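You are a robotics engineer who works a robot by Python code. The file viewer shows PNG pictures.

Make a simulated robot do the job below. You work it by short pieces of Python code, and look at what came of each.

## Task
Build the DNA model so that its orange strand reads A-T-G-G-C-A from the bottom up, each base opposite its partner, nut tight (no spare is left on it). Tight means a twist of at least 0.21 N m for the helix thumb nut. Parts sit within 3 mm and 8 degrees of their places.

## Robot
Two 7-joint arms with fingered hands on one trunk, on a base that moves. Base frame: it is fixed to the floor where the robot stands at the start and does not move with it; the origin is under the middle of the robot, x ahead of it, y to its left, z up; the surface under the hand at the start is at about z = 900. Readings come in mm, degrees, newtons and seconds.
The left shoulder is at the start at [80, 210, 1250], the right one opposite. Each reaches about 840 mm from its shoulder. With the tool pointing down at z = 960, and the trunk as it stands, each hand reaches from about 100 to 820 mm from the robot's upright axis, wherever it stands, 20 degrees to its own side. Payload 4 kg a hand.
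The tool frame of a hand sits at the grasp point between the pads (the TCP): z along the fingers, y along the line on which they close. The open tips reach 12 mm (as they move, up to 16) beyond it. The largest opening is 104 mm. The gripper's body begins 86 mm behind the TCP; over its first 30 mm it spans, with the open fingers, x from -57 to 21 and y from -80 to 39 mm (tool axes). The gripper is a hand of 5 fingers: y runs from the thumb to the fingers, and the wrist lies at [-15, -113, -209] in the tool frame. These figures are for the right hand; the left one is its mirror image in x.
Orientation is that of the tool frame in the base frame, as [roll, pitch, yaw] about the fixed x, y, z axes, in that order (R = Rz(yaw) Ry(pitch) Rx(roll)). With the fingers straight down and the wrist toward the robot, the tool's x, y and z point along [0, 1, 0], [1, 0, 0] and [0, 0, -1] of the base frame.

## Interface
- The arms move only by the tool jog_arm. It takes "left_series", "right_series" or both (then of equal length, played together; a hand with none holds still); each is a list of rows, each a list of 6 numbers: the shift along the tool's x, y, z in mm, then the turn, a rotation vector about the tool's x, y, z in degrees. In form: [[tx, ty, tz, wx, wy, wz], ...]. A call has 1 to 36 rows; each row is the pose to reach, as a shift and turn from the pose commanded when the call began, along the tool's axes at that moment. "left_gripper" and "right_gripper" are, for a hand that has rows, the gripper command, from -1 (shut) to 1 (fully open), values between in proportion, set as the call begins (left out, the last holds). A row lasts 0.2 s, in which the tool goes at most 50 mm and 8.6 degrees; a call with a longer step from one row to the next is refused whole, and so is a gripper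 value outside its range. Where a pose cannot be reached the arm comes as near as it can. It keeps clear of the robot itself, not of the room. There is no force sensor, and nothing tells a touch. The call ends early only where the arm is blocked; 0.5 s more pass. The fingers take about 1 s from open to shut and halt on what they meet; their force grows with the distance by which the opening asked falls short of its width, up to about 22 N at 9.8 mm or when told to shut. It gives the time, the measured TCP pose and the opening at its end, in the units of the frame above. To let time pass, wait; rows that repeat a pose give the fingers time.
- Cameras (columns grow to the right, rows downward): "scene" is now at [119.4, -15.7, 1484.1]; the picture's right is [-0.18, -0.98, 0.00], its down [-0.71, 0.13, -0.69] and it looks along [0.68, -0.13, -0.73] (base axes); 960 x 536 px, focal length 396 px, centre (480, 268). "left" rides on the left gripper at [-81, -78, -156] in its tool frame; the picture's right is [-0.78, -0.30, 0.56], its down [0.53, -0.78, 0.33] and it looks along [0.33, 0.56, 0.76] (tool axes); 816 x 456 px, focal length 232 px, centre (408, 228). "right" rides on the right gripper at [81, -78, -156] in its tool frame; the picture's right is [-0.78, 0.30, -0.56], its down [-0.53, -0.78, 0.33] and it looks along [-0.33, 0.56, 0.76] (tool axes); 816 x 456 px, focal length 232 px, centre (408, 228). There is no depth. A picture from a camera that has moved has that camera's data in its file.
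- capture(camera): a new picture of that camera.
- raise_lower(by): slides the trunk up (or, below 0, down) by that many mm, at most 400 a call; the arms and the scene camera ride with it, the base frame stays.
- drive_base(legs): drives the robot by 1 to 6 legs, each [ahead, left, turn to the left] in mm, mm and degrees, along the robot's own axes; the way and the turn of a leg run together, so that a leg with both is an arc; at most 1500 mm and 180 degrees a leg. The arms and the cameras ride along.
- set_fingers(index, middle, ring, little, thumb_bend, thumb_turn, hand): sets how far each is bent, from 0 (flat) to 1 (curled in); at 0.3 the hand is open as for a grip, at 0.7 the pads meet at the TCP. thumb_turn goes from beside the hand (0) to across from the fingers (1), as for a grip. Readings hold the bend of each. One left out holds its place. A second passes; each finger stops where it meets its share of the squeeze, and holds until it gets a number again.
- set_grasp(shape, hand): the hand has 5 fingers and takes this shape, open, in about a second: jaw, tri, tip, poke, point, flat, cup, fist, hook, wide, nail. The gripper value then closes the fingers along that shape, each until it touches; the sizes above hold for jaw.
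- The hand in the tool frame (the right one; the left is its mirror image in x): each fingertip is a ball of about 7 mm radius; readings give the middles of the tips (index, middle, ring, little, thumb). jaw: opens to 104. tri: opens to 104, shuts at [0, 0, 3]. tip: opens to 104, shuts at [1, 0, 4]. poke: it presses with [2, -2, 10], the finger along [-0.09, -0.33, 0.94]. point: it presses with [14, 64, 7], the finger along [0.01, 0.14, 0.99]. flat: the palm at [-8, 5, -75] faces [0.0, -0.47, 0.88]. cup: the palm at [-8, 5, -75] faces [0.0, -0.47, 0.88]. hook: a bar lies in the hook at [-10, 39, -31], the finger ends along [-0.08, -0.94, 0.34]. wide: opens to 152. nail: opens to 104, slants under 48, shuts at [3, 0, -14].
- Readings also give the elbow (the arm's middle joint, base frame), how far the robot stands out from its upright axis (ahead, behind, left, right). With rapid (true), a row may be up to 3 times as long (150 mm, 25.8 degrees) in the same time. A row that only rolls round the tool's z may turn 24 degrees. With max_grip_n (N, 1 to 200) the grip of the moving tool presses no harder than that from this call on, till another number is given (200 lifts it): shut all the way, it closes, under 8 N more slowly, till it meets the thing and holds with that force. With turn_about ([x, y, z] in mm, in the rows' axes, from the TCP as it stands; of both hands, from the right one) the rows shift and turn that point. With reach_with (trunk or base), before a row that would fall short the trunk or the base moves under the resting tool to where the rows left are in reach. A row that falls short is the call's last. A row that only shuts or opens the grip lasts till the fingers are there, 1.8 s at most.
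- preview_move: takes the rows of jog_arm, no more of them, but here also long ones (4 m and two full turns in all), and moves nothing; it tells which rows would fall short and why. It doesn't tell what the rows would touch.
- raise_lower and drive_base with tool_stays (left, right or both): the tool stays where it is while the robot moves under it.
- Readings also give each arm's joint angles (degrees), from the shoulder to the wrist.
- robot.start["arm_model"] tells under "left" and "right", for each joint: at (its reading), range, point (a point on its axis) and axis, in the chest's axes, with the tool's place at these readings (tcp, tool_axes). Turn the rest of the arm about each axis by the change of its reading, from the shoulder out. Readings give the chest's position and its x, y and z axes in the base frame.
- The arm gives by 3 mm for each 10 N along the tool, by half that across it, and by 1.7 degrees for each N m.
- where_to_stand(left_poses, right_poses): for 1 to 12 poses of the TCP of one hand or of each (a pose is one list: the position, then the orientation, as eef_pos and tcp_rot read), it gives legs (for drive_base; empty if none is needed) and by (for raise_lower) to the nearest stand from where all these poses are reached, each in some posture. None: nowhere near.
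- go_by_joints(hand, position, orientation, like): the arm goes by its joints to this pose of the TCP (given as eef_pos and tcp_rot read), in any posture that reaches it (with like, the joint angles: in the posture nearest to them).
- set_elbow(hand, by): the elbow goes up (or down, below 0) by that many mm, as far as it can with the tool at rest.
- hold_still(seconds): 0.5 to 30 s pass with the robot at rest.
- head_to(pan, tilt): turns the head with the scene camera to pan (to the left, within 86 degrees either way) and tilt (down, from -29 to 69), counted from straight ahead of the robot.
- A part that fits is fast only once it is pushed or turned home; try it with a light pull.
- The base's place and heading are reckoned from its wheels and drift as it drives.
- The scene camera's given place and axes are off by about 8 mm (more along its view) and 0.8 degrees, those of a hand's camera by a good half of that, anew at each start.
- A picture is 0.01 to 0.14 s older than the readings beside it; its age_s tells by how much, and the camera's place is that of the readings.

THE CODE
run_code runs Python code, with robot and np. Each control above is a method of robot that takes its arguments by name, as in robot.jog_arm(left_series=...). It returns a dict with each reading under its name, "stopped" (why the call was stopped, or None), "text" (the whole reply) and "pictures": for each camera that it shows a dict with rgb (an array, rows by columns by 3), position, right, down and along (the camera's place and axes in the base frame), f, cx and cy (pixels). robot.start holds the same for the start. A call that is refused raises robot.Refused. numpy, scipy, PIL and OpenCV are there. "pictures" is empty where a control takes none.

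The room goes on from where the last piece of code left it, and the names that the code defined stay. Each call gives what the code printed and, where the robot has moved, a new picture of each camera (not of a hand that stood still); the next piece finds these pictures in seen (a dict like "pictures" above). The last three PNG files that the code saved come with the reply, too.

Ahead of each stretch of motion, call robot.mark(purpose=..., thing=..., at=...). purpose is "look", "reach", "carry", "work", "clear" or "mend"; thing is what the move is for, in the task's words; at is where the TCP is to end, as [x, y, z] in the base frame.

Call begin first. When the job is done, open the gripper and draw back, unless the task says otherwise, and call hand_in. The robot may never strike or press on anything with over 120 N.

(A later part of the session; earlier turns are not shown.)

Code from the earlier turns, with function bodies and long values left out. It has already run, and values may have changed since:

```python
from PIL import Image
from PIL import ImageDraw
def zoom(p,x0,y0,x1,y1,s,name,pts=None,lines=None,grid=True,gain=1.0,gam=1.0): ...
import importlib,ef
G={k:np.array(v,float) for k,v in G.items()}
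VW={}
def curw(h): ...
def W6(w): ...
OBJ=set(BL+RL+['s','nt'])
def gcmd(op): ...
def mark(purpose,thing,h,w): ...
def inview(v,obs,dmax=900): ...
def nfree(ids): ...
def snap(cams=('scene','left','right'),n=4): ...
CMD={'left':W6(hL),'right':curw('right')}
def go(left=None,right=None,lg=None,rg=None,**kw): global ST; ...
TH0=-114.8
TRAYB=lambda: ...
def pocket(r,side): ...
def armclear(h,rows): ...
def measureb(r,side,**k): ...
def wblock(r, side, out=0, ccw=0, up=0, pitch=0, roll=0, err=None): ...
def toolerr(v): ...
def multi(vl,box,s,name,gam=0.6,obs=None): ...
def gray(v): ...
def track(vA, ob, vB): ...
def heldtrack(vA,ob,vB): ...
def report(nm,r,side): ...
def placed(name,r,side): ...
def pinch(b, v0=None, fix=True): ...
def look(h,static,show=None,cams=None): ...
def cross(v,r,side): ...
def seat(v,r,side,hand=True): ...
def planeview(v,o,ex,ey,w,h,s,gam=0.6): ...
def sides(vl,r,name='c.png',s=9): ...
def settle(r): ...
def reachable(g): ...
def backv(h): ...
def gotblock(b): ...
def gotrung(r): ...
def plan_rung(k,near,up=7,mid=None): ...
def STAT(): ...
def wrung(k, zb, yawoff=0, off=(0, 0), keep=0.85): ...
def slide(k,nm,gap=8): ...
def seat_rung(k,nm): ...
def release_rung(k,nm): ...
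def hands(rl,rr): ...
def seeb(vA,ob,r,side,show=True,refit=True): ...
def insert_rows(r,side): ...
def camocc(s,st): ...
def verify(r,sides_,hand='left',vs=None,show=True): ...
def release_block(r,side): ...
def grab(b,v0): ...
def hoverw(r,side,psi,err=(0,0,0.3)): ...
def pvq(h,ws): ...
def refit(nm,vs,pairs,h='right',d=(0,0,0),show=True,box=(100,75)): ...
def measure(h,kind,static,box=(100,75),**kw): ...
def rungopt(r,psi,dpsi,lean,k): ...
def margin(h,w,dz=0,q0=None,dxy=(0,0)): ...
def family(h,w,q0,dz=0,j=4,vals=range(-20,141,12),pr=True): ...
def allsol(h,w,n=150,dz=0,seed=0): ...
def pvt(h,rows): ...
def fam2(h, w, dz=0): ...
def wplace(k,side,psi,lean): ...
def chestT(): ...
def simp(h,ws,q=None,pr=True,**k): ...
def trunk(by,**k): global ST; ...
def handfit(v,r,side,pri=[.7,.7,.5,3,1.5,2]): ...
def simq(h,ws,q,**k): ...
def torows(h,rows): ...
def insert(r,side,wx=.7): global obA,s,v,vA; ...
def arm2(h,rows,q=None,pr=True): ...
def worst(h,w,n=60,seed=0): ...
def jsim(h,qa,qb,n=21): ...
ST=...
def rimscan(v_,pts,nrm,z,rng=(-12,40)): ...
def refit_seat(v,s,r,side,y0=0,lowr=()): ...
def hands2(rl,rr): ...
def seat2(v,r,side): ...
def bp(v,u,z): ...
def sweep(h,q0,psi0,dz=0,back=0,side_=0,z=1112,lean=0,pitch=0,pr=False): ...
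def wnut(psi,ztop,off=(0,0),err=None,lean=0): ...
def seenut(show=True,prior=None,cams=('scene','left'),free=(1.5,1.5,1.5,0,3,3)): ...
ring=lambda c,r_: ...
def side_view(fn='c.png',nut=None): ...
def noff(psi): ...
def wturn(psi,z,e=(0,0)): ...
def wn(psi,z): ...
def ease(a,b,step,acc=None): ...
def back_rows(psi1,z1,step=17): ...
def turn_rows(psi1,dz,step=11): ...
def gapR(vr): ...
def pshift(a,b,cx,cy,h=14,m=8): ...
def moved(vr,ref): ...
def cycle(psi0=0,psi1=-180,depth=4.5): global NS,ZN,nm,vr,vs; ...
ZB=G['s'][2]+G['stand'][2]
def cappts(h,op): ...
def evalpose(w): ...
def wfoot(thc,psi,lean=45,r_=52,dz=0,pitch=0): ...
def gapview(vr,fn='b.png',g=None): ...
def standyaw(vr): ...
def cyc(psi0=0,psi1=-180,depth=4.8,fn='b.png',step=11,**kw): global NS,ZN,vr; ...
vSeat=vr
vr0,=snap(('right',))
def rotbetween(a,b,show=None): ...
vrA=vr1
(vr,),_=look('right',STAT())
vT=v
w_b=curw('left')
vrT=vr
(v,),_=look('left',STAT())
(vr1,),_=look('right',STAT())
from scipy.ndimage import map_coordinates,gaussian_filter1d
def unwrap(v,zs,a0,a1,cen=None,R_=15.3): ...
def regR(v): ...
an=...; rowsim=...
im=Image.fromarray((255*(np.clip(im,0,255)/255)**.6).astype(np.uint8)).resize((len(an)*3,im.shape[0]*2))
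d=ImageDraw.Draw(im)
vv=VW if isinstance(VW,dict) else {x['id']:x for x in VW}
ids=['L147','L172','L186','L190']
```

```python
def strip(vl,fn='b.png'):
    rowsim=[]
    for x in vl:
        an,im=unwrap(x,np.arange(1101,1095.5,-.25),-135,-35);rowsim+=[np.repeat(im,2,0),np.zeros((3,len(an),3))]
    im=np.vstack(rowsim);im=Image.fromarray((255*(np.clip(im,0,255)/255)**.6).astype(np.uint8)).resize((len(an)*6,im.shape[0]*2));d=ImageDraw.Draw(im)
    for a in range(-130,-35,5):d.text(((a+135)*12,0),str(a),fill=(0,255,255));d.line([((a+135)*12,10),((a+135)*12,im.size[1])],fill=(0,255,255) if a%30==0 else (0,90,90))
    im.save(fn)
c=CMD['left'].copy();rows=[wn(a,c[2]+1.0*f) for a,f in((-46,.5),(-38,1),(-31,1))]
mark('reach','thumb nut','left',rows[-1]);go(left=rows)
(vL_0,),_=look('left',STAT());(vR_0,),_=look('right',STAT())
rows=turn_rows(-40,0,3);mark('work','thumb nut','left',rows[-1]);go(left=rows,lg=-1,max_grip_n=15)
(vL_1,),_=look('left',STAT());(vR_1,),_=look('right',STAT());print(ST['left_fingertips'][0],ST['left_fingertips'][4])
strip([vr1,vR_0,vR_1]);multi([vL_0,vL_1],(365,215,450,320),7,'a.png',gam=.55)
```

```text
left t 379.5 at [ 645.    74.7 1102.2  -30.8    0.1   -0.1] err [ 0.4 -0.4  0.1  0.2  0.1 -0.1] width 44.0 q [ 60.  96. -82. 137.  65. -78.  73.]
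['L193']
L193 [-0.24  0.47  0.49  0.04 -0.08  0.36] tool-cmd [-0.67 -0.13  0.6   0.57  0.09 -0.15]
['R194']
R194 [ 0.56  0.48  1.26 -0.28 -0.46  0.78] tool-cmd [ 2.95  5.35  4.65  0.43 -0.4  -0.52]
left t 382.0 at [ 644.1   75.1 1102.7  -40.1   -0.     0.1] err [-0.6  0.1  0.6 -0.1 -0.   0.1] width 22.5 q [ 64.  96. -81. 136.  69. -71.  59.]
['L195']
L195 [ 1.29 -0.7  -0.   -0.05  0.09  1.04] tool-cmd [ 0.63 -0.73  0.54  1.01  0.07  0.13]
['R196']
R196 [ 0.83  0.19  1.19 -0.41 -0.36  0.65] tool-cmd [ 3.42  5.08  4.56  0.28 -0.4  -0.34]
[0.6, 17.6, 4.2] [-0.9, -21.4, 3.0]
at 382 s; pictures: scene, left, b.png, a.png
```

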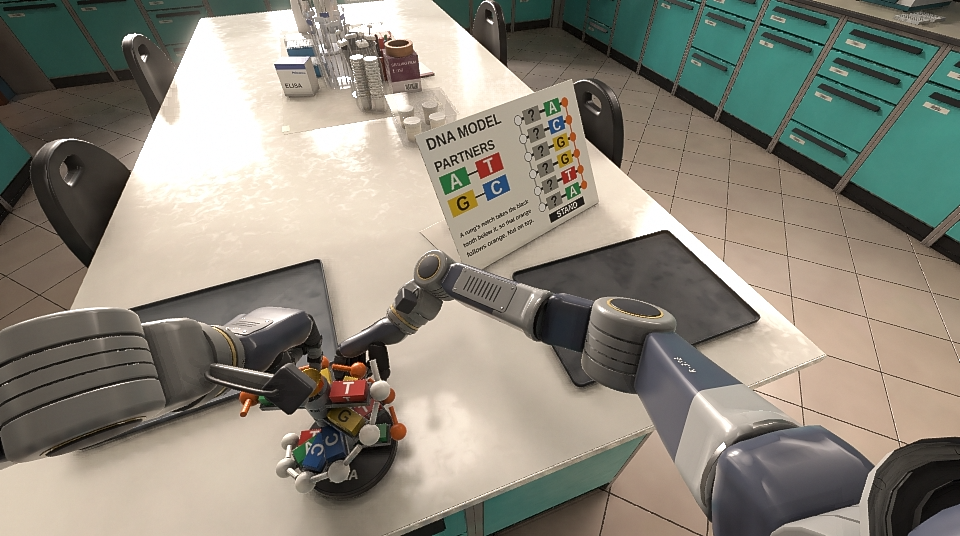

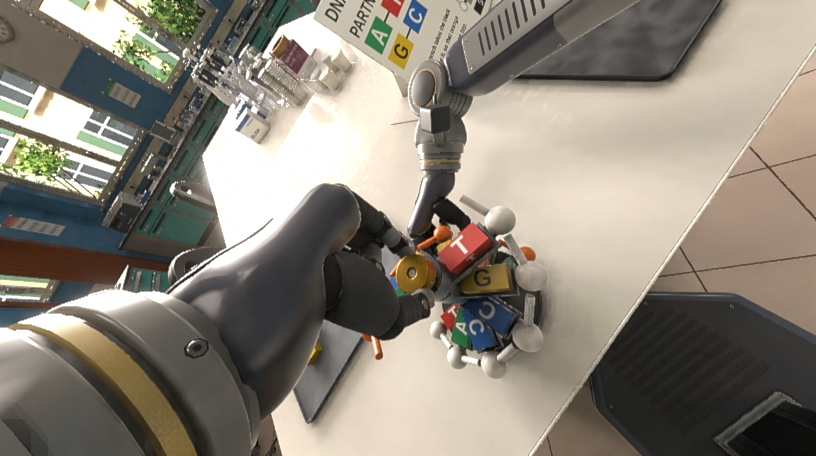

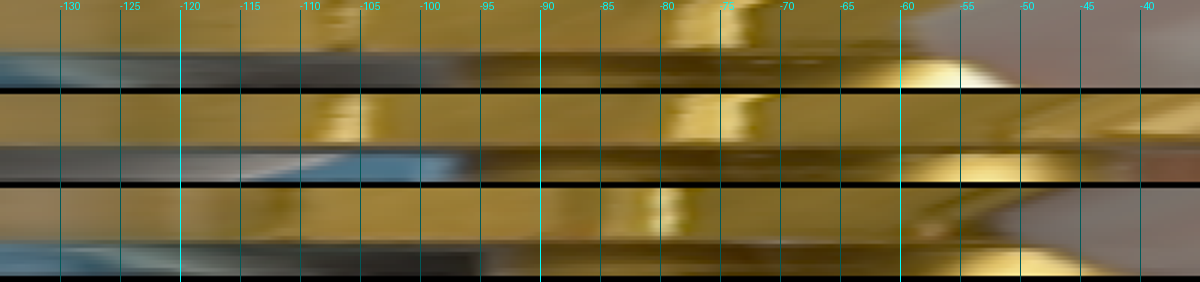

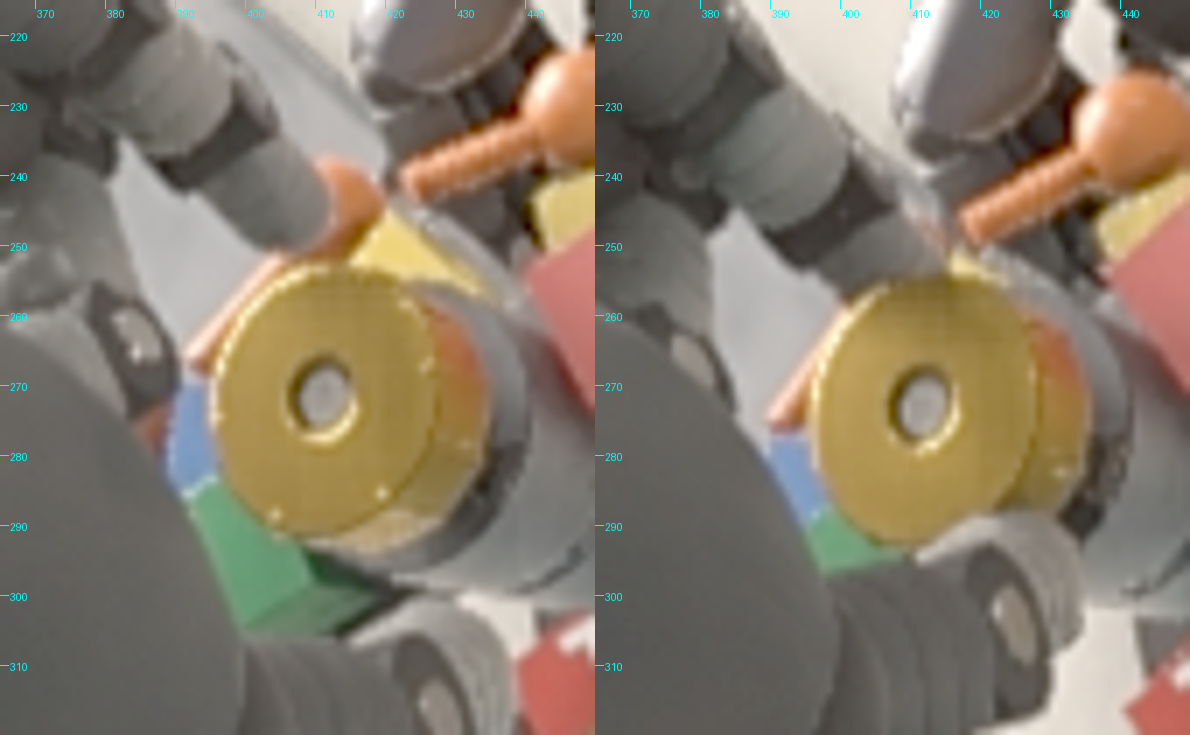

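```python
HIST=[vR_0,vR_1];HL=[vL_0,vL_1]
def stepturn(d,**kw):
    rows=turn_rows(CMD['left'][3]-d,-0.0035*d,4)[1:];mark('work','thumb nut','left',rows[-1]);go(left=rows,**kw)
    (a,),_=look('left',STAT());(b,),_=look('right',STAT());HIST.append(b);HL.append(a);print(ST['left_fingertips'][0],ST['left_fingertips'][4],np.array(standyaw(b)))
    strip(HIST[-6:]);multi(HL[-2:],(365,215,450,320),7,'a.png',gam=.55)
stepturn(10)
```

```text
left t 383.1 at [ 644.1   75.1 1103.2  -49.9   -0.    -0.3] err [-0.6  0.1  1.1  0.1 -0.  -0.3] width 22.0 q [ 68.  93. -81. 134.  74. -65.  43.]
['L197']
L197 [ 0.98 -0.82  0.19  0.06  0.21  1.24] tool-cmd [ 0.89 -1.03  1.08  1.38  0.06 -0.16]
['R198']
R198 [ 0.97  0.02  1.2  -0.53 -0.44  0.66] tool-cmd [ 3.61  4.96  4.52  0.28 -0.53 -0.29]
[0.6, 17.6, 4.2] [-0.9, -21.4, 3.0] [-2.1 -2.2 -0.7 -0.5 -1.2 -4.7]
at 383 s; pictures: scene, left, b.png, a.png
```

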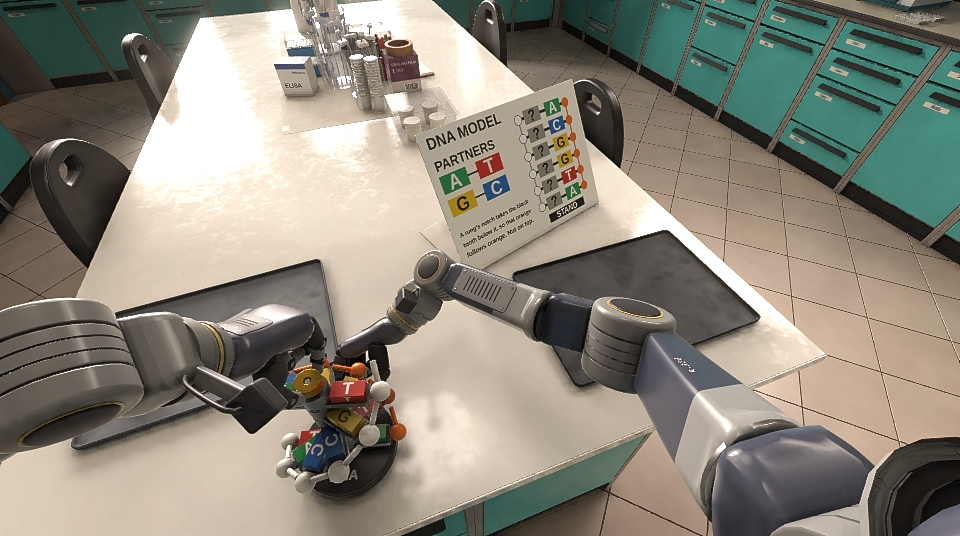

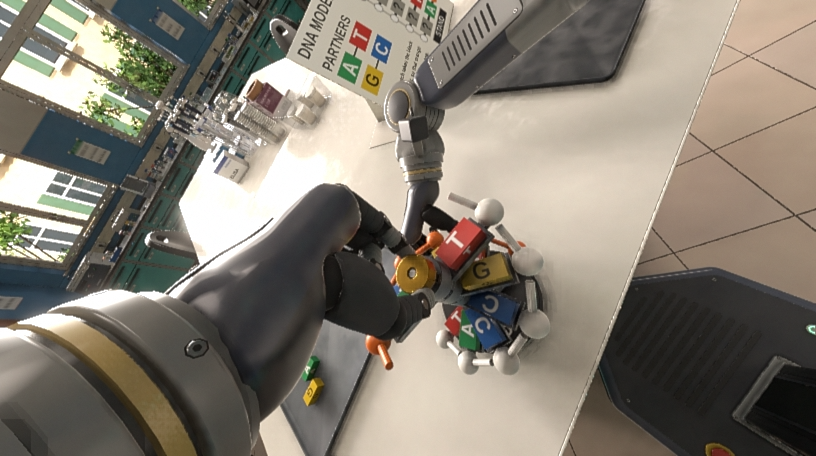

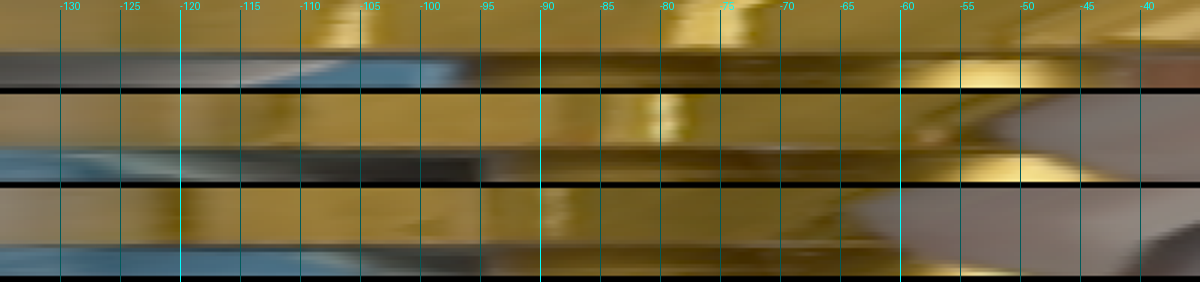

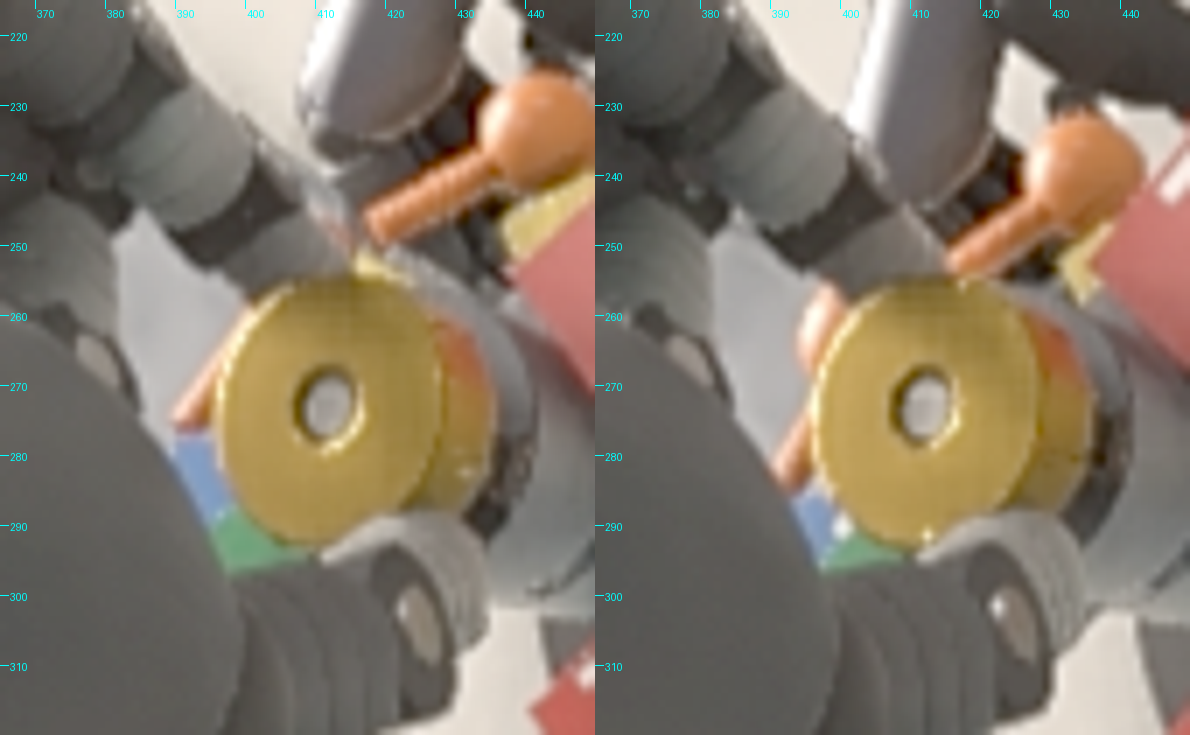

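```python
rotbetween(HL[-1],vv['L191'] if 'L191' in vv else VW['L191']);rotbetween(HL[-1],vv['L190'])
def allyaw(vs_,pr=True):
    # all rungs free in yaw, cameras tied to the stand's foot, the spare blocks
    names=['rP%d'%k_ for k_ in range(6)];tmp={}
    for it in range(2):
        fr=nfree([x['id'] for x in vs_])
        for o in names:G[o]=W6(G[o]);fr[o]=([.3,.3,.5,4,.4,.4],np.r_[G['s'][:2],G['s'][2]+27*(int(o[2])+1),G[o][3],0,0])
        pp=[(x,o) for x in vs_ for o in ['s']+names+inview(x,TRAYB(),1000)]
        ef.fit(G,pp,fr,rads=(3,2,1.2),others=list(OBJ),verbose=False)
        for o in names:
            for sd in 'ow':t,Q=pocket(o,sd);G['bP%s%s'%(o[2],sd)]=np.r_[t,G[o][3],0,0]
    y=np.array([(G[o][3]-TH0-36*i+180)%360-180 for i,o in enumerate(names)])
    if pr:print('yaw off nominal',y.round(1),'height',np.array([G[o][2]-G['s'][2]-27*(i+1) for i,o in enumerate(names)]).round(1),'n',[G['n_'+x['id']].round(2) for x in vs_])
    return y
s,=snap(('scene',));camocc(s,s['st']);y=allyaw([s,HL[-1],HIST[-1]])
```

```text
features 294 resid px 0.15 turn about base x,y,z [ 0.13  0.08 -0.4 ] twist N m 0.237
features 303 resid px 0.2 turn about base x,y,z [ 0.19 -0.04 -0.4 ] twist N m 0.234
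['S199']
yaw off nominal [-2.1 -3.  -1.5 -2.  -1.7 -5.1] height [ 0.   0.2 -0.1  0.  -0.2 -0.4] n [array([-0.19,  0.02,  1.17, -0.01,  0.01,  0.02]), array([ 0.77, -0.23, -0.38,  0.  ,  0.22,  0.14]), array([-1.11,  0.55,  0.68, -0.11, -0.03,  0.24])]
at 383 s; pictures: none, as the robot has not moved
```

```python
vv=VW if isinstance(VW,dict) else {x['id']:x for x in VW}
def polar(v,a0=-215,a1=-105,r0=35,r1=72,z=None):
    cp,Rw=ef.campose(v,G);an=np.arange(a0,a1,.2);rs=np.arange(r0,r1,.25);Ag,Rg=np.meshgrid(np.radians(an),rs)
    P=np.stack([G['s'][0]+Rg*np.cos(Ag),G['s'][1]+Rg*np.sin(Ag),np.full_like(Ag,ZB if z is None else z)],-1).reshape(-1,3)
    try:U=ef.pj(v,(cp,Rw),P)
    except Exception:U=np.array([ef.pj(v,(cp,Rw),x) for x in P])
    return np.stack([map_coordinates(v['rgb'][...,ch].astype(float),[U[:,1],U[:,0]],order=1,mode='nearest').reshape(Ag.shape) for ch in range(3)],-1)
ids=[i for i in vv if i[0]=='S'];print(ids[:12],ids[-3:])
def polars(vl,fn='a.png'):
    im=np.vstack([polar(x) for x in vl]);im=Image.fromarray((255*(np.clip(im,0,255)/255)**.6).astype(np.uint8)).resize((im.shape[1]*2,int(im.shape[0]*1.3)));d=ImageDraw.Draw(im)
    for a in range(-210,-105,10):d.text(((a+215)*10,0),str(a),fill=(0,255,255));d.line([((a+215)*10,10),((a+215)*10,im.size[1])],fill=(0,140,140))
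    im.save(fn)
polars([vv[ids[8]],vv['L131'],vv['R133'],vv['R175'],HIST[-1],s]);print(G['s'])
```

```text
['S0', 'S1', 'S2', 'S4', 'S5', 'S6', 'S7', 'S8', 'S9', 'S10', 'S13', 'S14'] ['S164', 'S172', 'S199']
[644.44  74.88 928.96 -20.  ]
at 383 s; pictures: a.png
```

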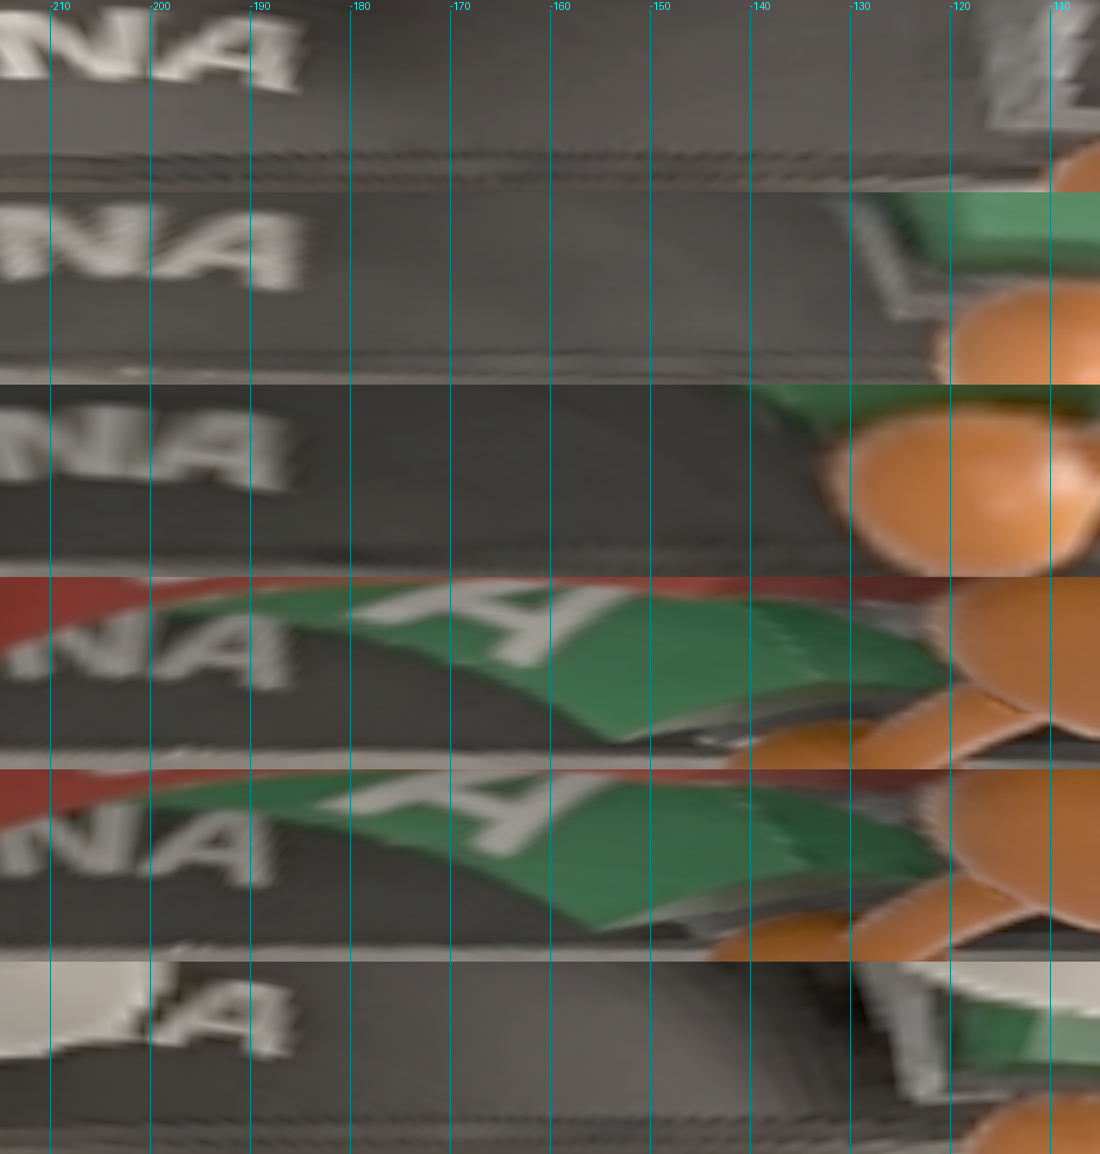

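```python
rows=turn_rows(CMD['left'][3]-10,-0.03,4);mark('work','thumb nut','left',rows[-1]);go(left=rows,lg=-1,max_grip_n=200)
(a,),_=look('left',STAT());(b_,),_=look('right',STAT());HIST.append(b_);HL.append(a);print(ST['left_fingertips'][0],ST['left_fingertips'][4])
strip(HIST[-6:]);multi(HL[-2:],(365,215,450,320),7,'a.png',gam=.55)
s,=snap(('scene',));camocc(s,s['st']);y=allyaw([s,HL[-1],HIST[-1]])
```

```text
left t 384.4 at [ 643.9   75.  1102.8  -59.5   -0.    -0.1] err [-0.8 -0.1  0.8  0.5 -0.  -0.1] width 19.5 q [ 71.  92. -81. 132.  81. -62.  27.]
['L200']
L200 [ 0.79 -0.13 -0.41 -0.27  0.27  1.04] tool-cmd [ 0.34 -0.63  0.43  1.41  0.27 -0.17]
['R201']
R201 [-0.61  0.43  0.71 -0.23 -0.21  0.36] tool-cmd [ 1.74  5.49  4.16 -0.03 -0.18 -0.41]
[-0.8, 17.4, 4.6] [-0.1, -20.4, 3.7]
['S202']
yaw off nominal [-2.3 -3.4 -1.8 -2.4 -2.1 -5.6] height [-0.  -0.1 -0.2 -0.1 -0.3 -0.4] n [array([-0.14,  0.11,  1.36,  0.01,  0.04,  0.02]), array([ 0.82, -0.08, -0.63, -0.19,  0.35,  0.79]), array([-1.01,  0.46,  0.55, -0.11, -0.05,  0.19])]
at 384 s; pictures: scene, left, b.png, a.png
```

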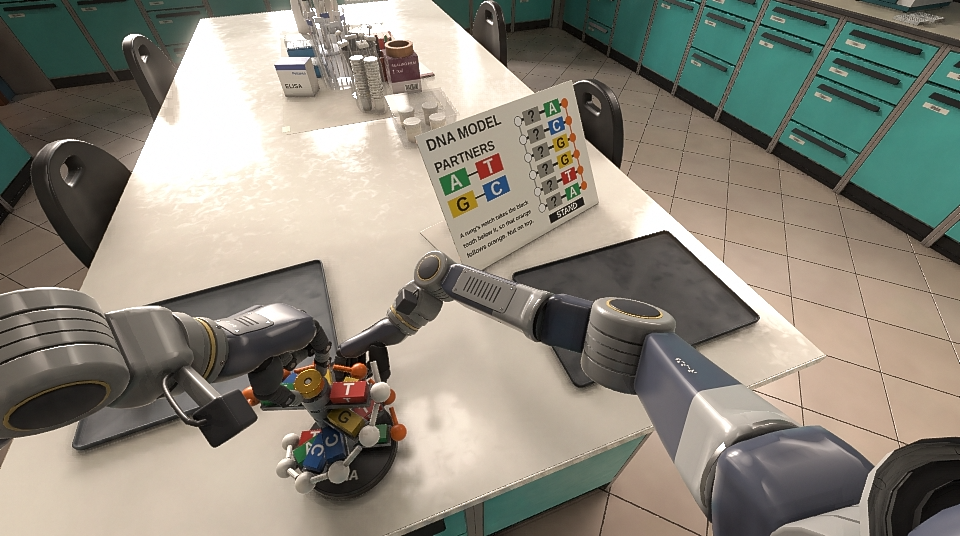

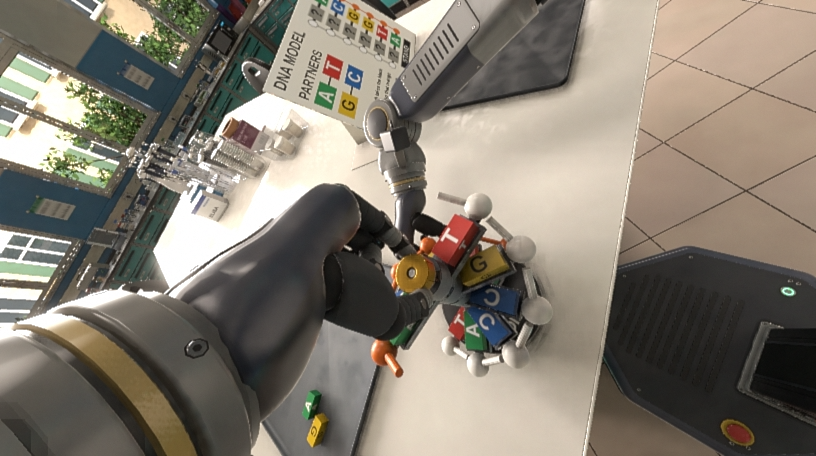

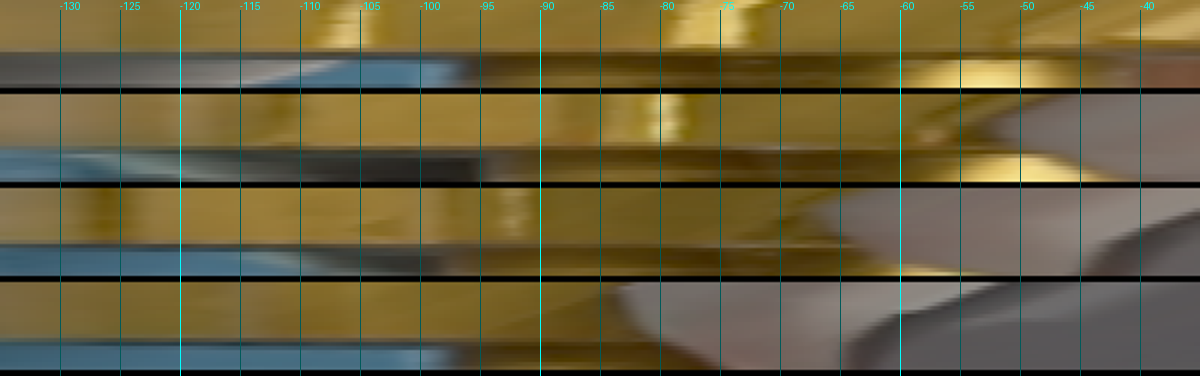

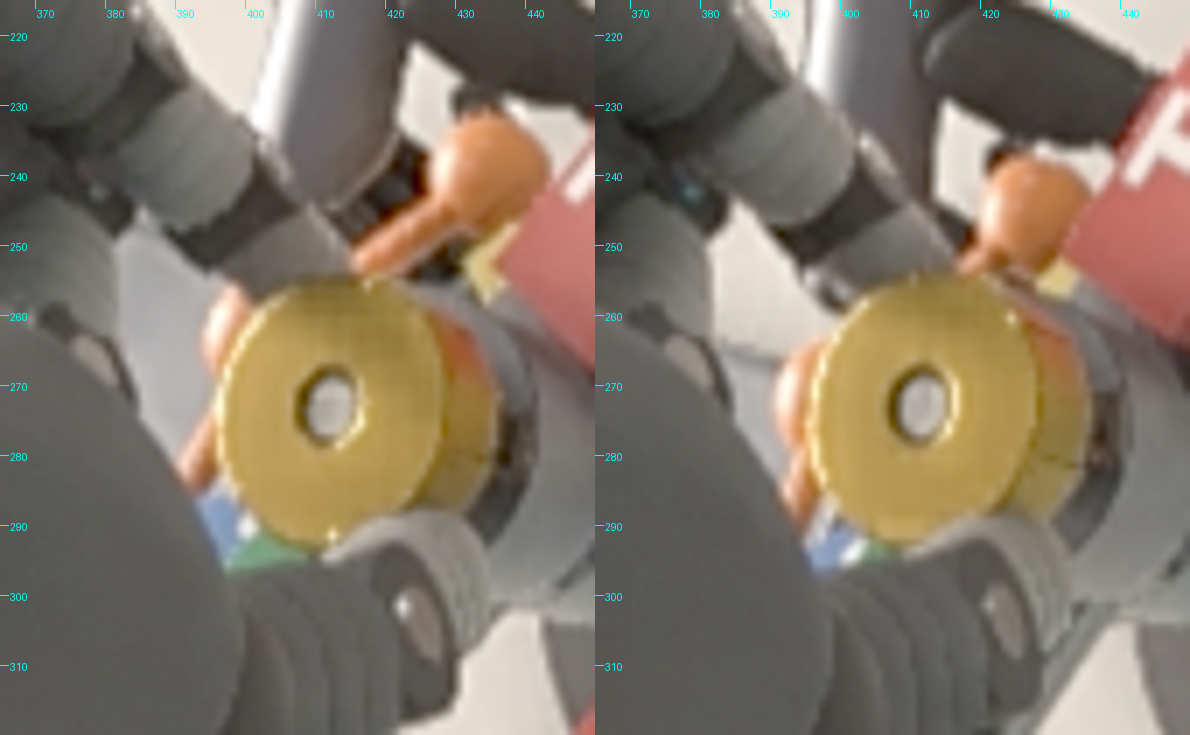

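```python
rows=turn_rows(CMD['left'][3]-9,-0.03,4)[1:];mark('work','thumb nut','left',rows[-1]);go(left=rows)
(a,),_=look('left',STAT());(b_,),_=look('right',STAT());HIST.append(b_);HL.append(a);print(ST['left_fingertips'][0],ST['left_fingertips'][4]);w_b=curw('left')
mark('clear','thumb nut','left',CMD['left']);go(left=[CMD['left']],lg=gcmd(46))
(a2,),_=look('left',STAT());(b2,),_=look('right',STAT());rotbetween(a,a2);print(curw('left')-w_b)
multi([HL[-2],a,a2],(380,235,450,310),6,'a.png',gam=.55);strip([HIST[-2],b_,b2])
s,=snap(('scene',));camocc(s,s['st']);y=allyaw([s,a2,b2])
```

```text
left t 385.6 at [ 644.6   73.1 1104.9  -68.7    0.2   -0.2] err [-0.1 -2.   2.9  0.3  0.2 -0.2] width 17.0 q [ 72.  90. -80. 128.  89. -61.  12.]
['L203']
L203 [-0.31  0.26  1.01 -0.07  0.21  0.32] tool-cmd [-0.39 -1.33  3.96  0.49  0.37 -0.25]
['R204']
R204 [-0.21 -0.48  0.07  0.02 -0.02  0.23] tool-cmd [ 1.27  4.82  3.7  -0.11  0.07 -0.43]
[-0.8, 19.1, 5.2] [2.2, -22.8, 3.4]
left t 386.3 at [ 644.8   76.8 1102.4  -68.7    0.2    0. ] err [0.  1.7 0.4 0.3 0.2 0. ] width 44.1 q [ 72.  89. -81. 128.  88. -61.  12.]
['L205']
L205 [ 0.08 -0.85  0.64 -0.14  0.15  0.26] tool-cmd [ 0.05  0.27  0.41  0.57  0.36 -0.12]
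['R206']
R206 [ 0.4   0.33  0.16 -0.06 -0.1   0.47] tool-cmd [ 2.54  5.76  3.88  0.12 -0.   -0.35]
features 294 resid px 0.26 turn about base x,y,z [0.43 0.07 0.04] twist N m -0.022
[ 0.2   3.71 -2.5  -0.   -0.    0.2 ]
['S207']
yaw off nominal [-2.5 -5.7 -4.8 -5.2 -4.9 -7.6] height [ 0.   0.1  0.1 -0.  -0.1 -0.4] n [array([-0.08, -0.41,  1.21, -0.  ,  0.02, -0.01]), array([ 0.42, -1.1 ,  0.17, -0.09,  0.12,  0.08]), array([-0.83, -0.13,  0.21, -0.05, -0.09,  0.25])]
at 386 s; pictures: scene, left, a.png, b.png
```

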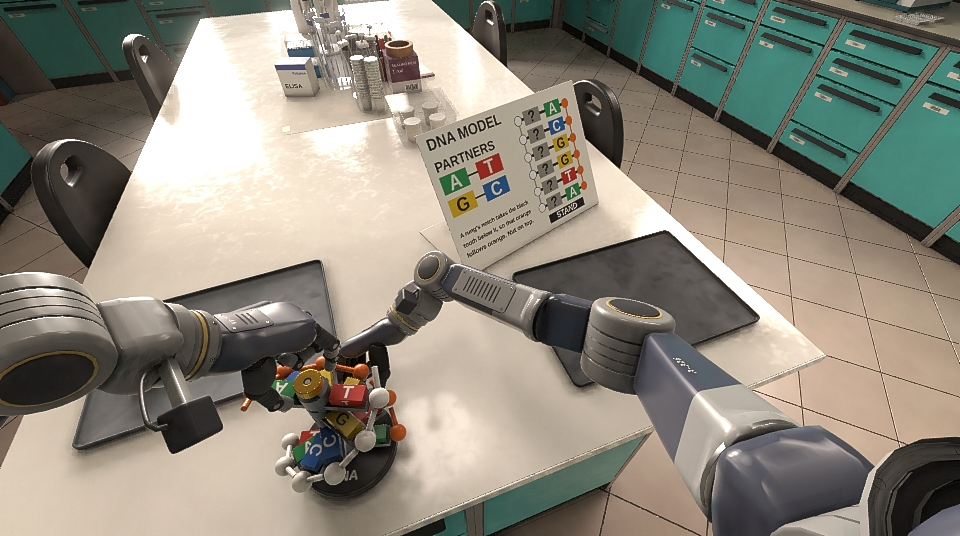

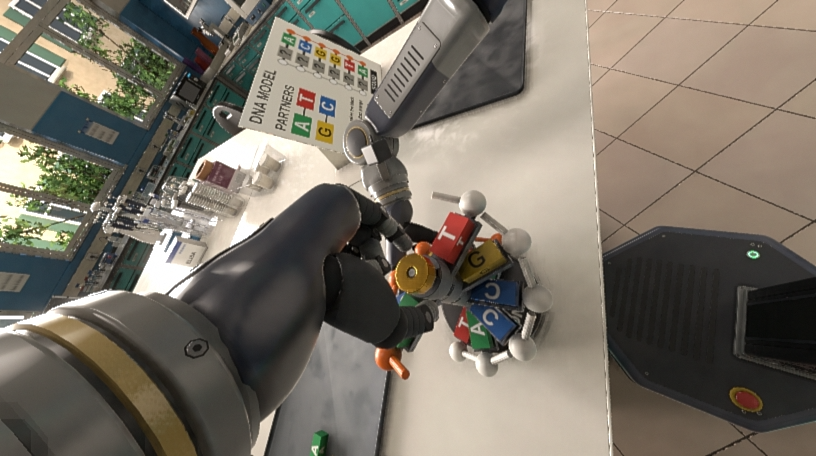

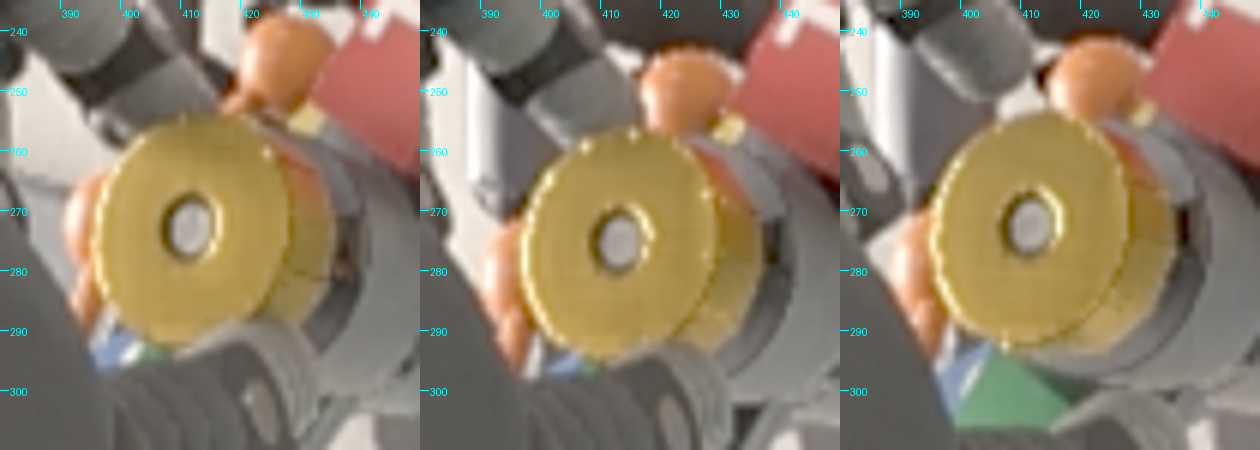

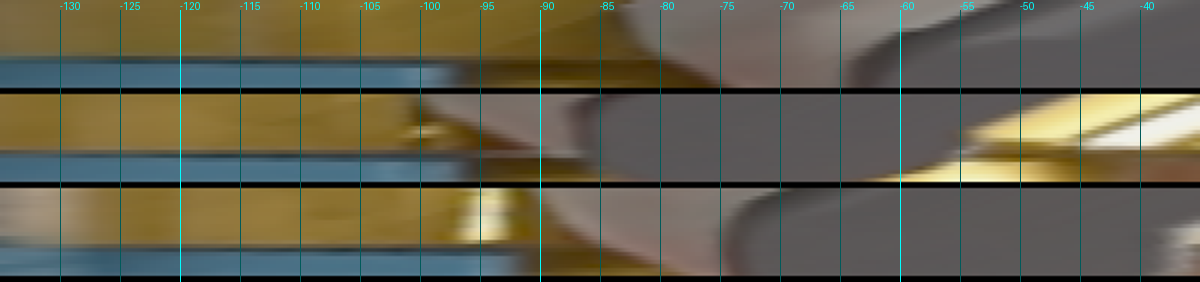

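```python
vv=VW if isinstance(VW,dict) else {x['id']:x for x in VW}
def nutfit(v):
    G['nX']=np.r_[G['s'][:2],1108.6,0,0,0];oc=v['occ']
    ef.fit(G,[(v,'nX')],{'nX':([1.5,1.5,.01,0,.5,.5],G['nX'].copy())},rads=(3,2,1.2),others=['nX'],verbose=False);return G['nX'][:3].copy()
Ls=['L183','L186','L187','L190','L191','L193','L195','L197','L200','L203','L205'];rowsim=[]
for i in Ls:
    v=vv[i];c_n=nutfit(v);an,im=unwrap(v,np.arange(c_n[2]+1,c_n[2]-13,-.5),-260,-70,cen=c_n[:2],R_=15.6);rowsim+=[im,np.zeros((2,len(an),3))];print(i,v['cmd']['left'][3],(c_n[:2]-G['s'][:2]).round(1))
im=np.vstack(rowsim);im=Image.fromarray((255*(np.clip(im,0,255)/255)**.7).astype(np.uint8)).resize((len(an)*3,im.shape[0]*3));d=ImageDraw.Draw(im)
for a in range(-250,-70,10):d.text(((a+260)*6,0),str(a),fill=(0,255,255));[d.line([((a+260)*6,j*90+80),((a+260)*6,j*90+90)],fill=(0,255,255)) for j in range(len(Ls))]
im.save('a.png')
Rs=['R178','R180','R182','R184','R185','R188','R189','R192','R194','R196','R198','R201','R204','R206'];ims=[]
for i in Rs:
    zoom(vv[i],75,0,215,60,4,'t.png',gam=.6,grid=False);t_=Image.open('t.png').copy();ImageDraw.Draw(t_).text((5,225),i,fill=(255,0,0));ims.append(np.array(t_))
import os;os.remove('t.png')
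Image.fromarray(np.vstack([np.hstack(ims[j:j+2]) for j in range(0,14,2)])).save('b.png')
```

```text
L183 0.0 [-1.   0.6]
L186 -25.0 [-0.2  0. ]
L187 -25.0 [-0.1 -0.1]
L190 -50.0 [0. 0.]
L191 -50.0 [0.3 0.1]
L193 -31.0 [0.1 0.1]
L195 -40.0 [-0.2 -0. ]
L197 -50.0 [0.4 0.1]
L200 -60.0 [-0.1 -0.7]
L203 -69.0 [0.6 0.1]
L205 -69.0 [0.3 0.3]
at 386 s; pictures: a.png, b.png
```

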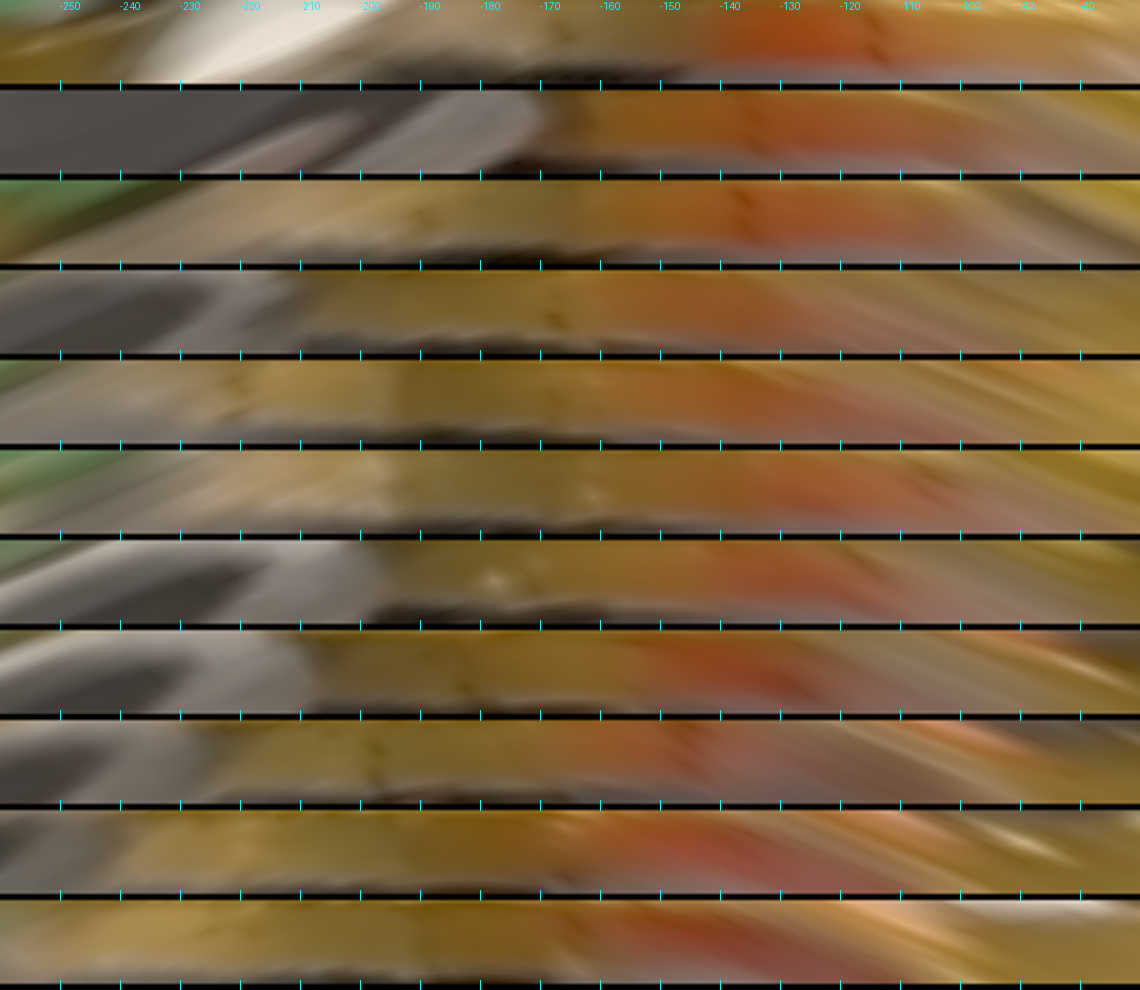

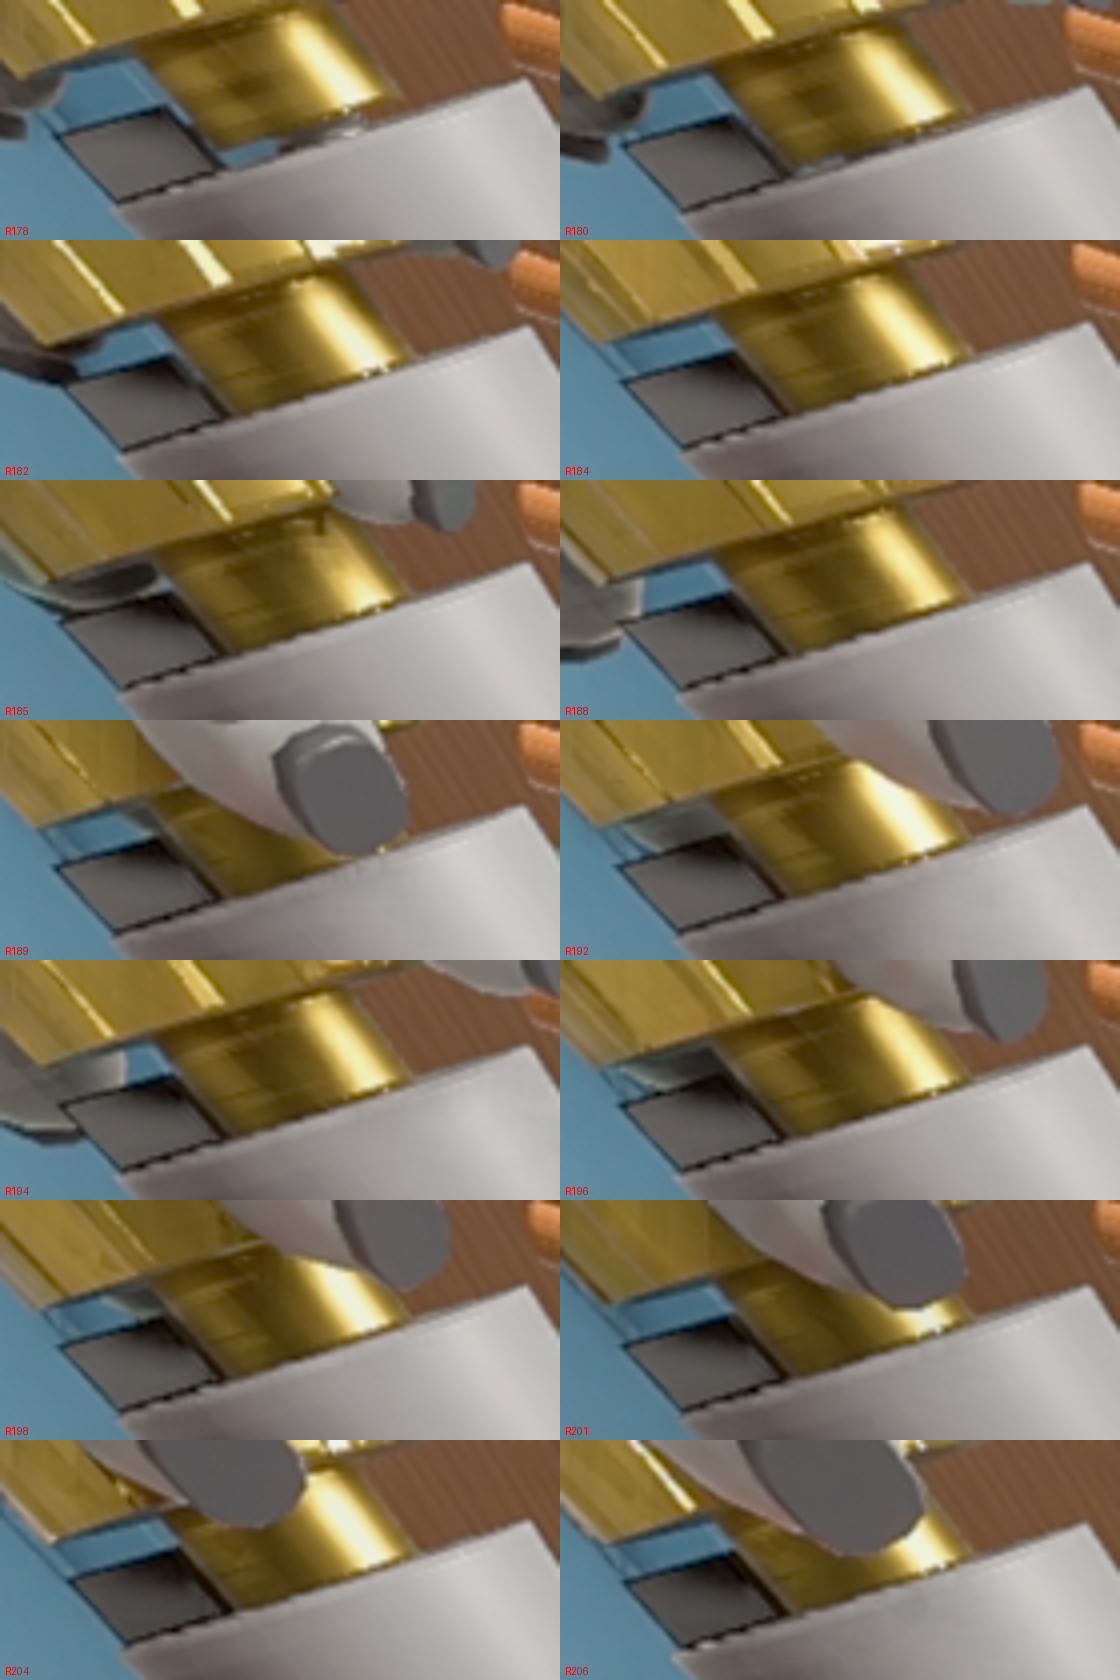

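```python
def lstrip(vl,fn='a.png',a0=-250,a1=-110):
    rowsim=[]
    for v in vl:
        c_n=nutfit(v);an,im=unwrap(v,np.arange(c_n[2]+1,c_n[2]-13,-.5),a0,a1,cen=c_n[:2],R_=15.6);rowsim+=[im,np.zeros((2,len(an),3))]
    im=np.vstack(rowsim);im=Image.fromarray((255*(np.clip(im,0,255)/255)**.7).astype(np.uint8)).resize((len(an)*4,im.shape[0]*4));d=ImageDraw.Draw(im)
    for a in range(a0+10,a1,10):d.text(((a-a0)*8,0),str(a),fill=(0,255,255));[d.line([((a-a0)*8,j*120+108),((a-a0)*8,j*120+120)],fill=(0,255,255)) for j in range(len(vl))]
    im.save(fn)
rows=[wn(-63,1101.8),wn(-56.5,1101.7)];mark('reach','thumb nut','left',rows[-1]);go(left=rows)
(t0_,),_=look('left',STAT());(u0,),_=look('right',STAT())
rows=turn_rows(-64.5,0,2.5);mark('work','thumb nut','left',rows[-1]);go(left=rows,lg=-1,max_grip_n=15)
(t1_,),_=look('left',STAT());(u1,),_=look('right',STAT());print(ST['left_fingertips'][0],ST['left_fingertips'][4])
lstrip([a2,t0_,t1_]);multi([t0_,t1_],(365,215,450,320),7,'b.png',gam=.55);multi([u0,u1],(70,0,215,60),5,'c.png',gam=.6)
```

```text
left t 387.2 at [ 644.7   75.1 1102.3  -56.4   -0.1   -0.3] err [-0.   0.   0.6  0.1 -0.1 -0.3] width 45.2 q [ 70.  92. -82. 133.  78. -62.  32.]
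['L208']
L208 [-0.33 -0.69  0.15 -0.14 -0.06 -0.17] tool-cmd [-0.69 -0.07  0.7   0.01 -0.15 -0.33]
['R209']
R209 [-0.62 -0.24  0.21 -0.07 -0.09  0.22] tool-cmd [ 1.23  5.27  3.95 -0.14  0.03 -0.37]
left t 391.6 at [ 643.3   78.5 1100.9  -64.3    0.1    0.1] err [-1.5  3.5 -0.8  0.2  0.1  0.1] width 15.3 q [ 72.  90. -81. 130.  85. -61.  19.]
['L210']
L210 [-0.48  0.24  0.89 -0.08 -0.04 -0.25] tool-cmd [-1.07  4.09  0.18  0.02  0.1   0.02]
['R211']
R211 [-0.47 -0.66  0.07 -0.07  0.1  -0.11] tool-cmd [ 0.67  6.12  3.93 -0.4   0.09 -0.22]
[-1.4, 26.4, 4.2] [2.3, -17.5, 6.2]
at 392 s; pictures: scene, left, a.png, b.png, c.png
```

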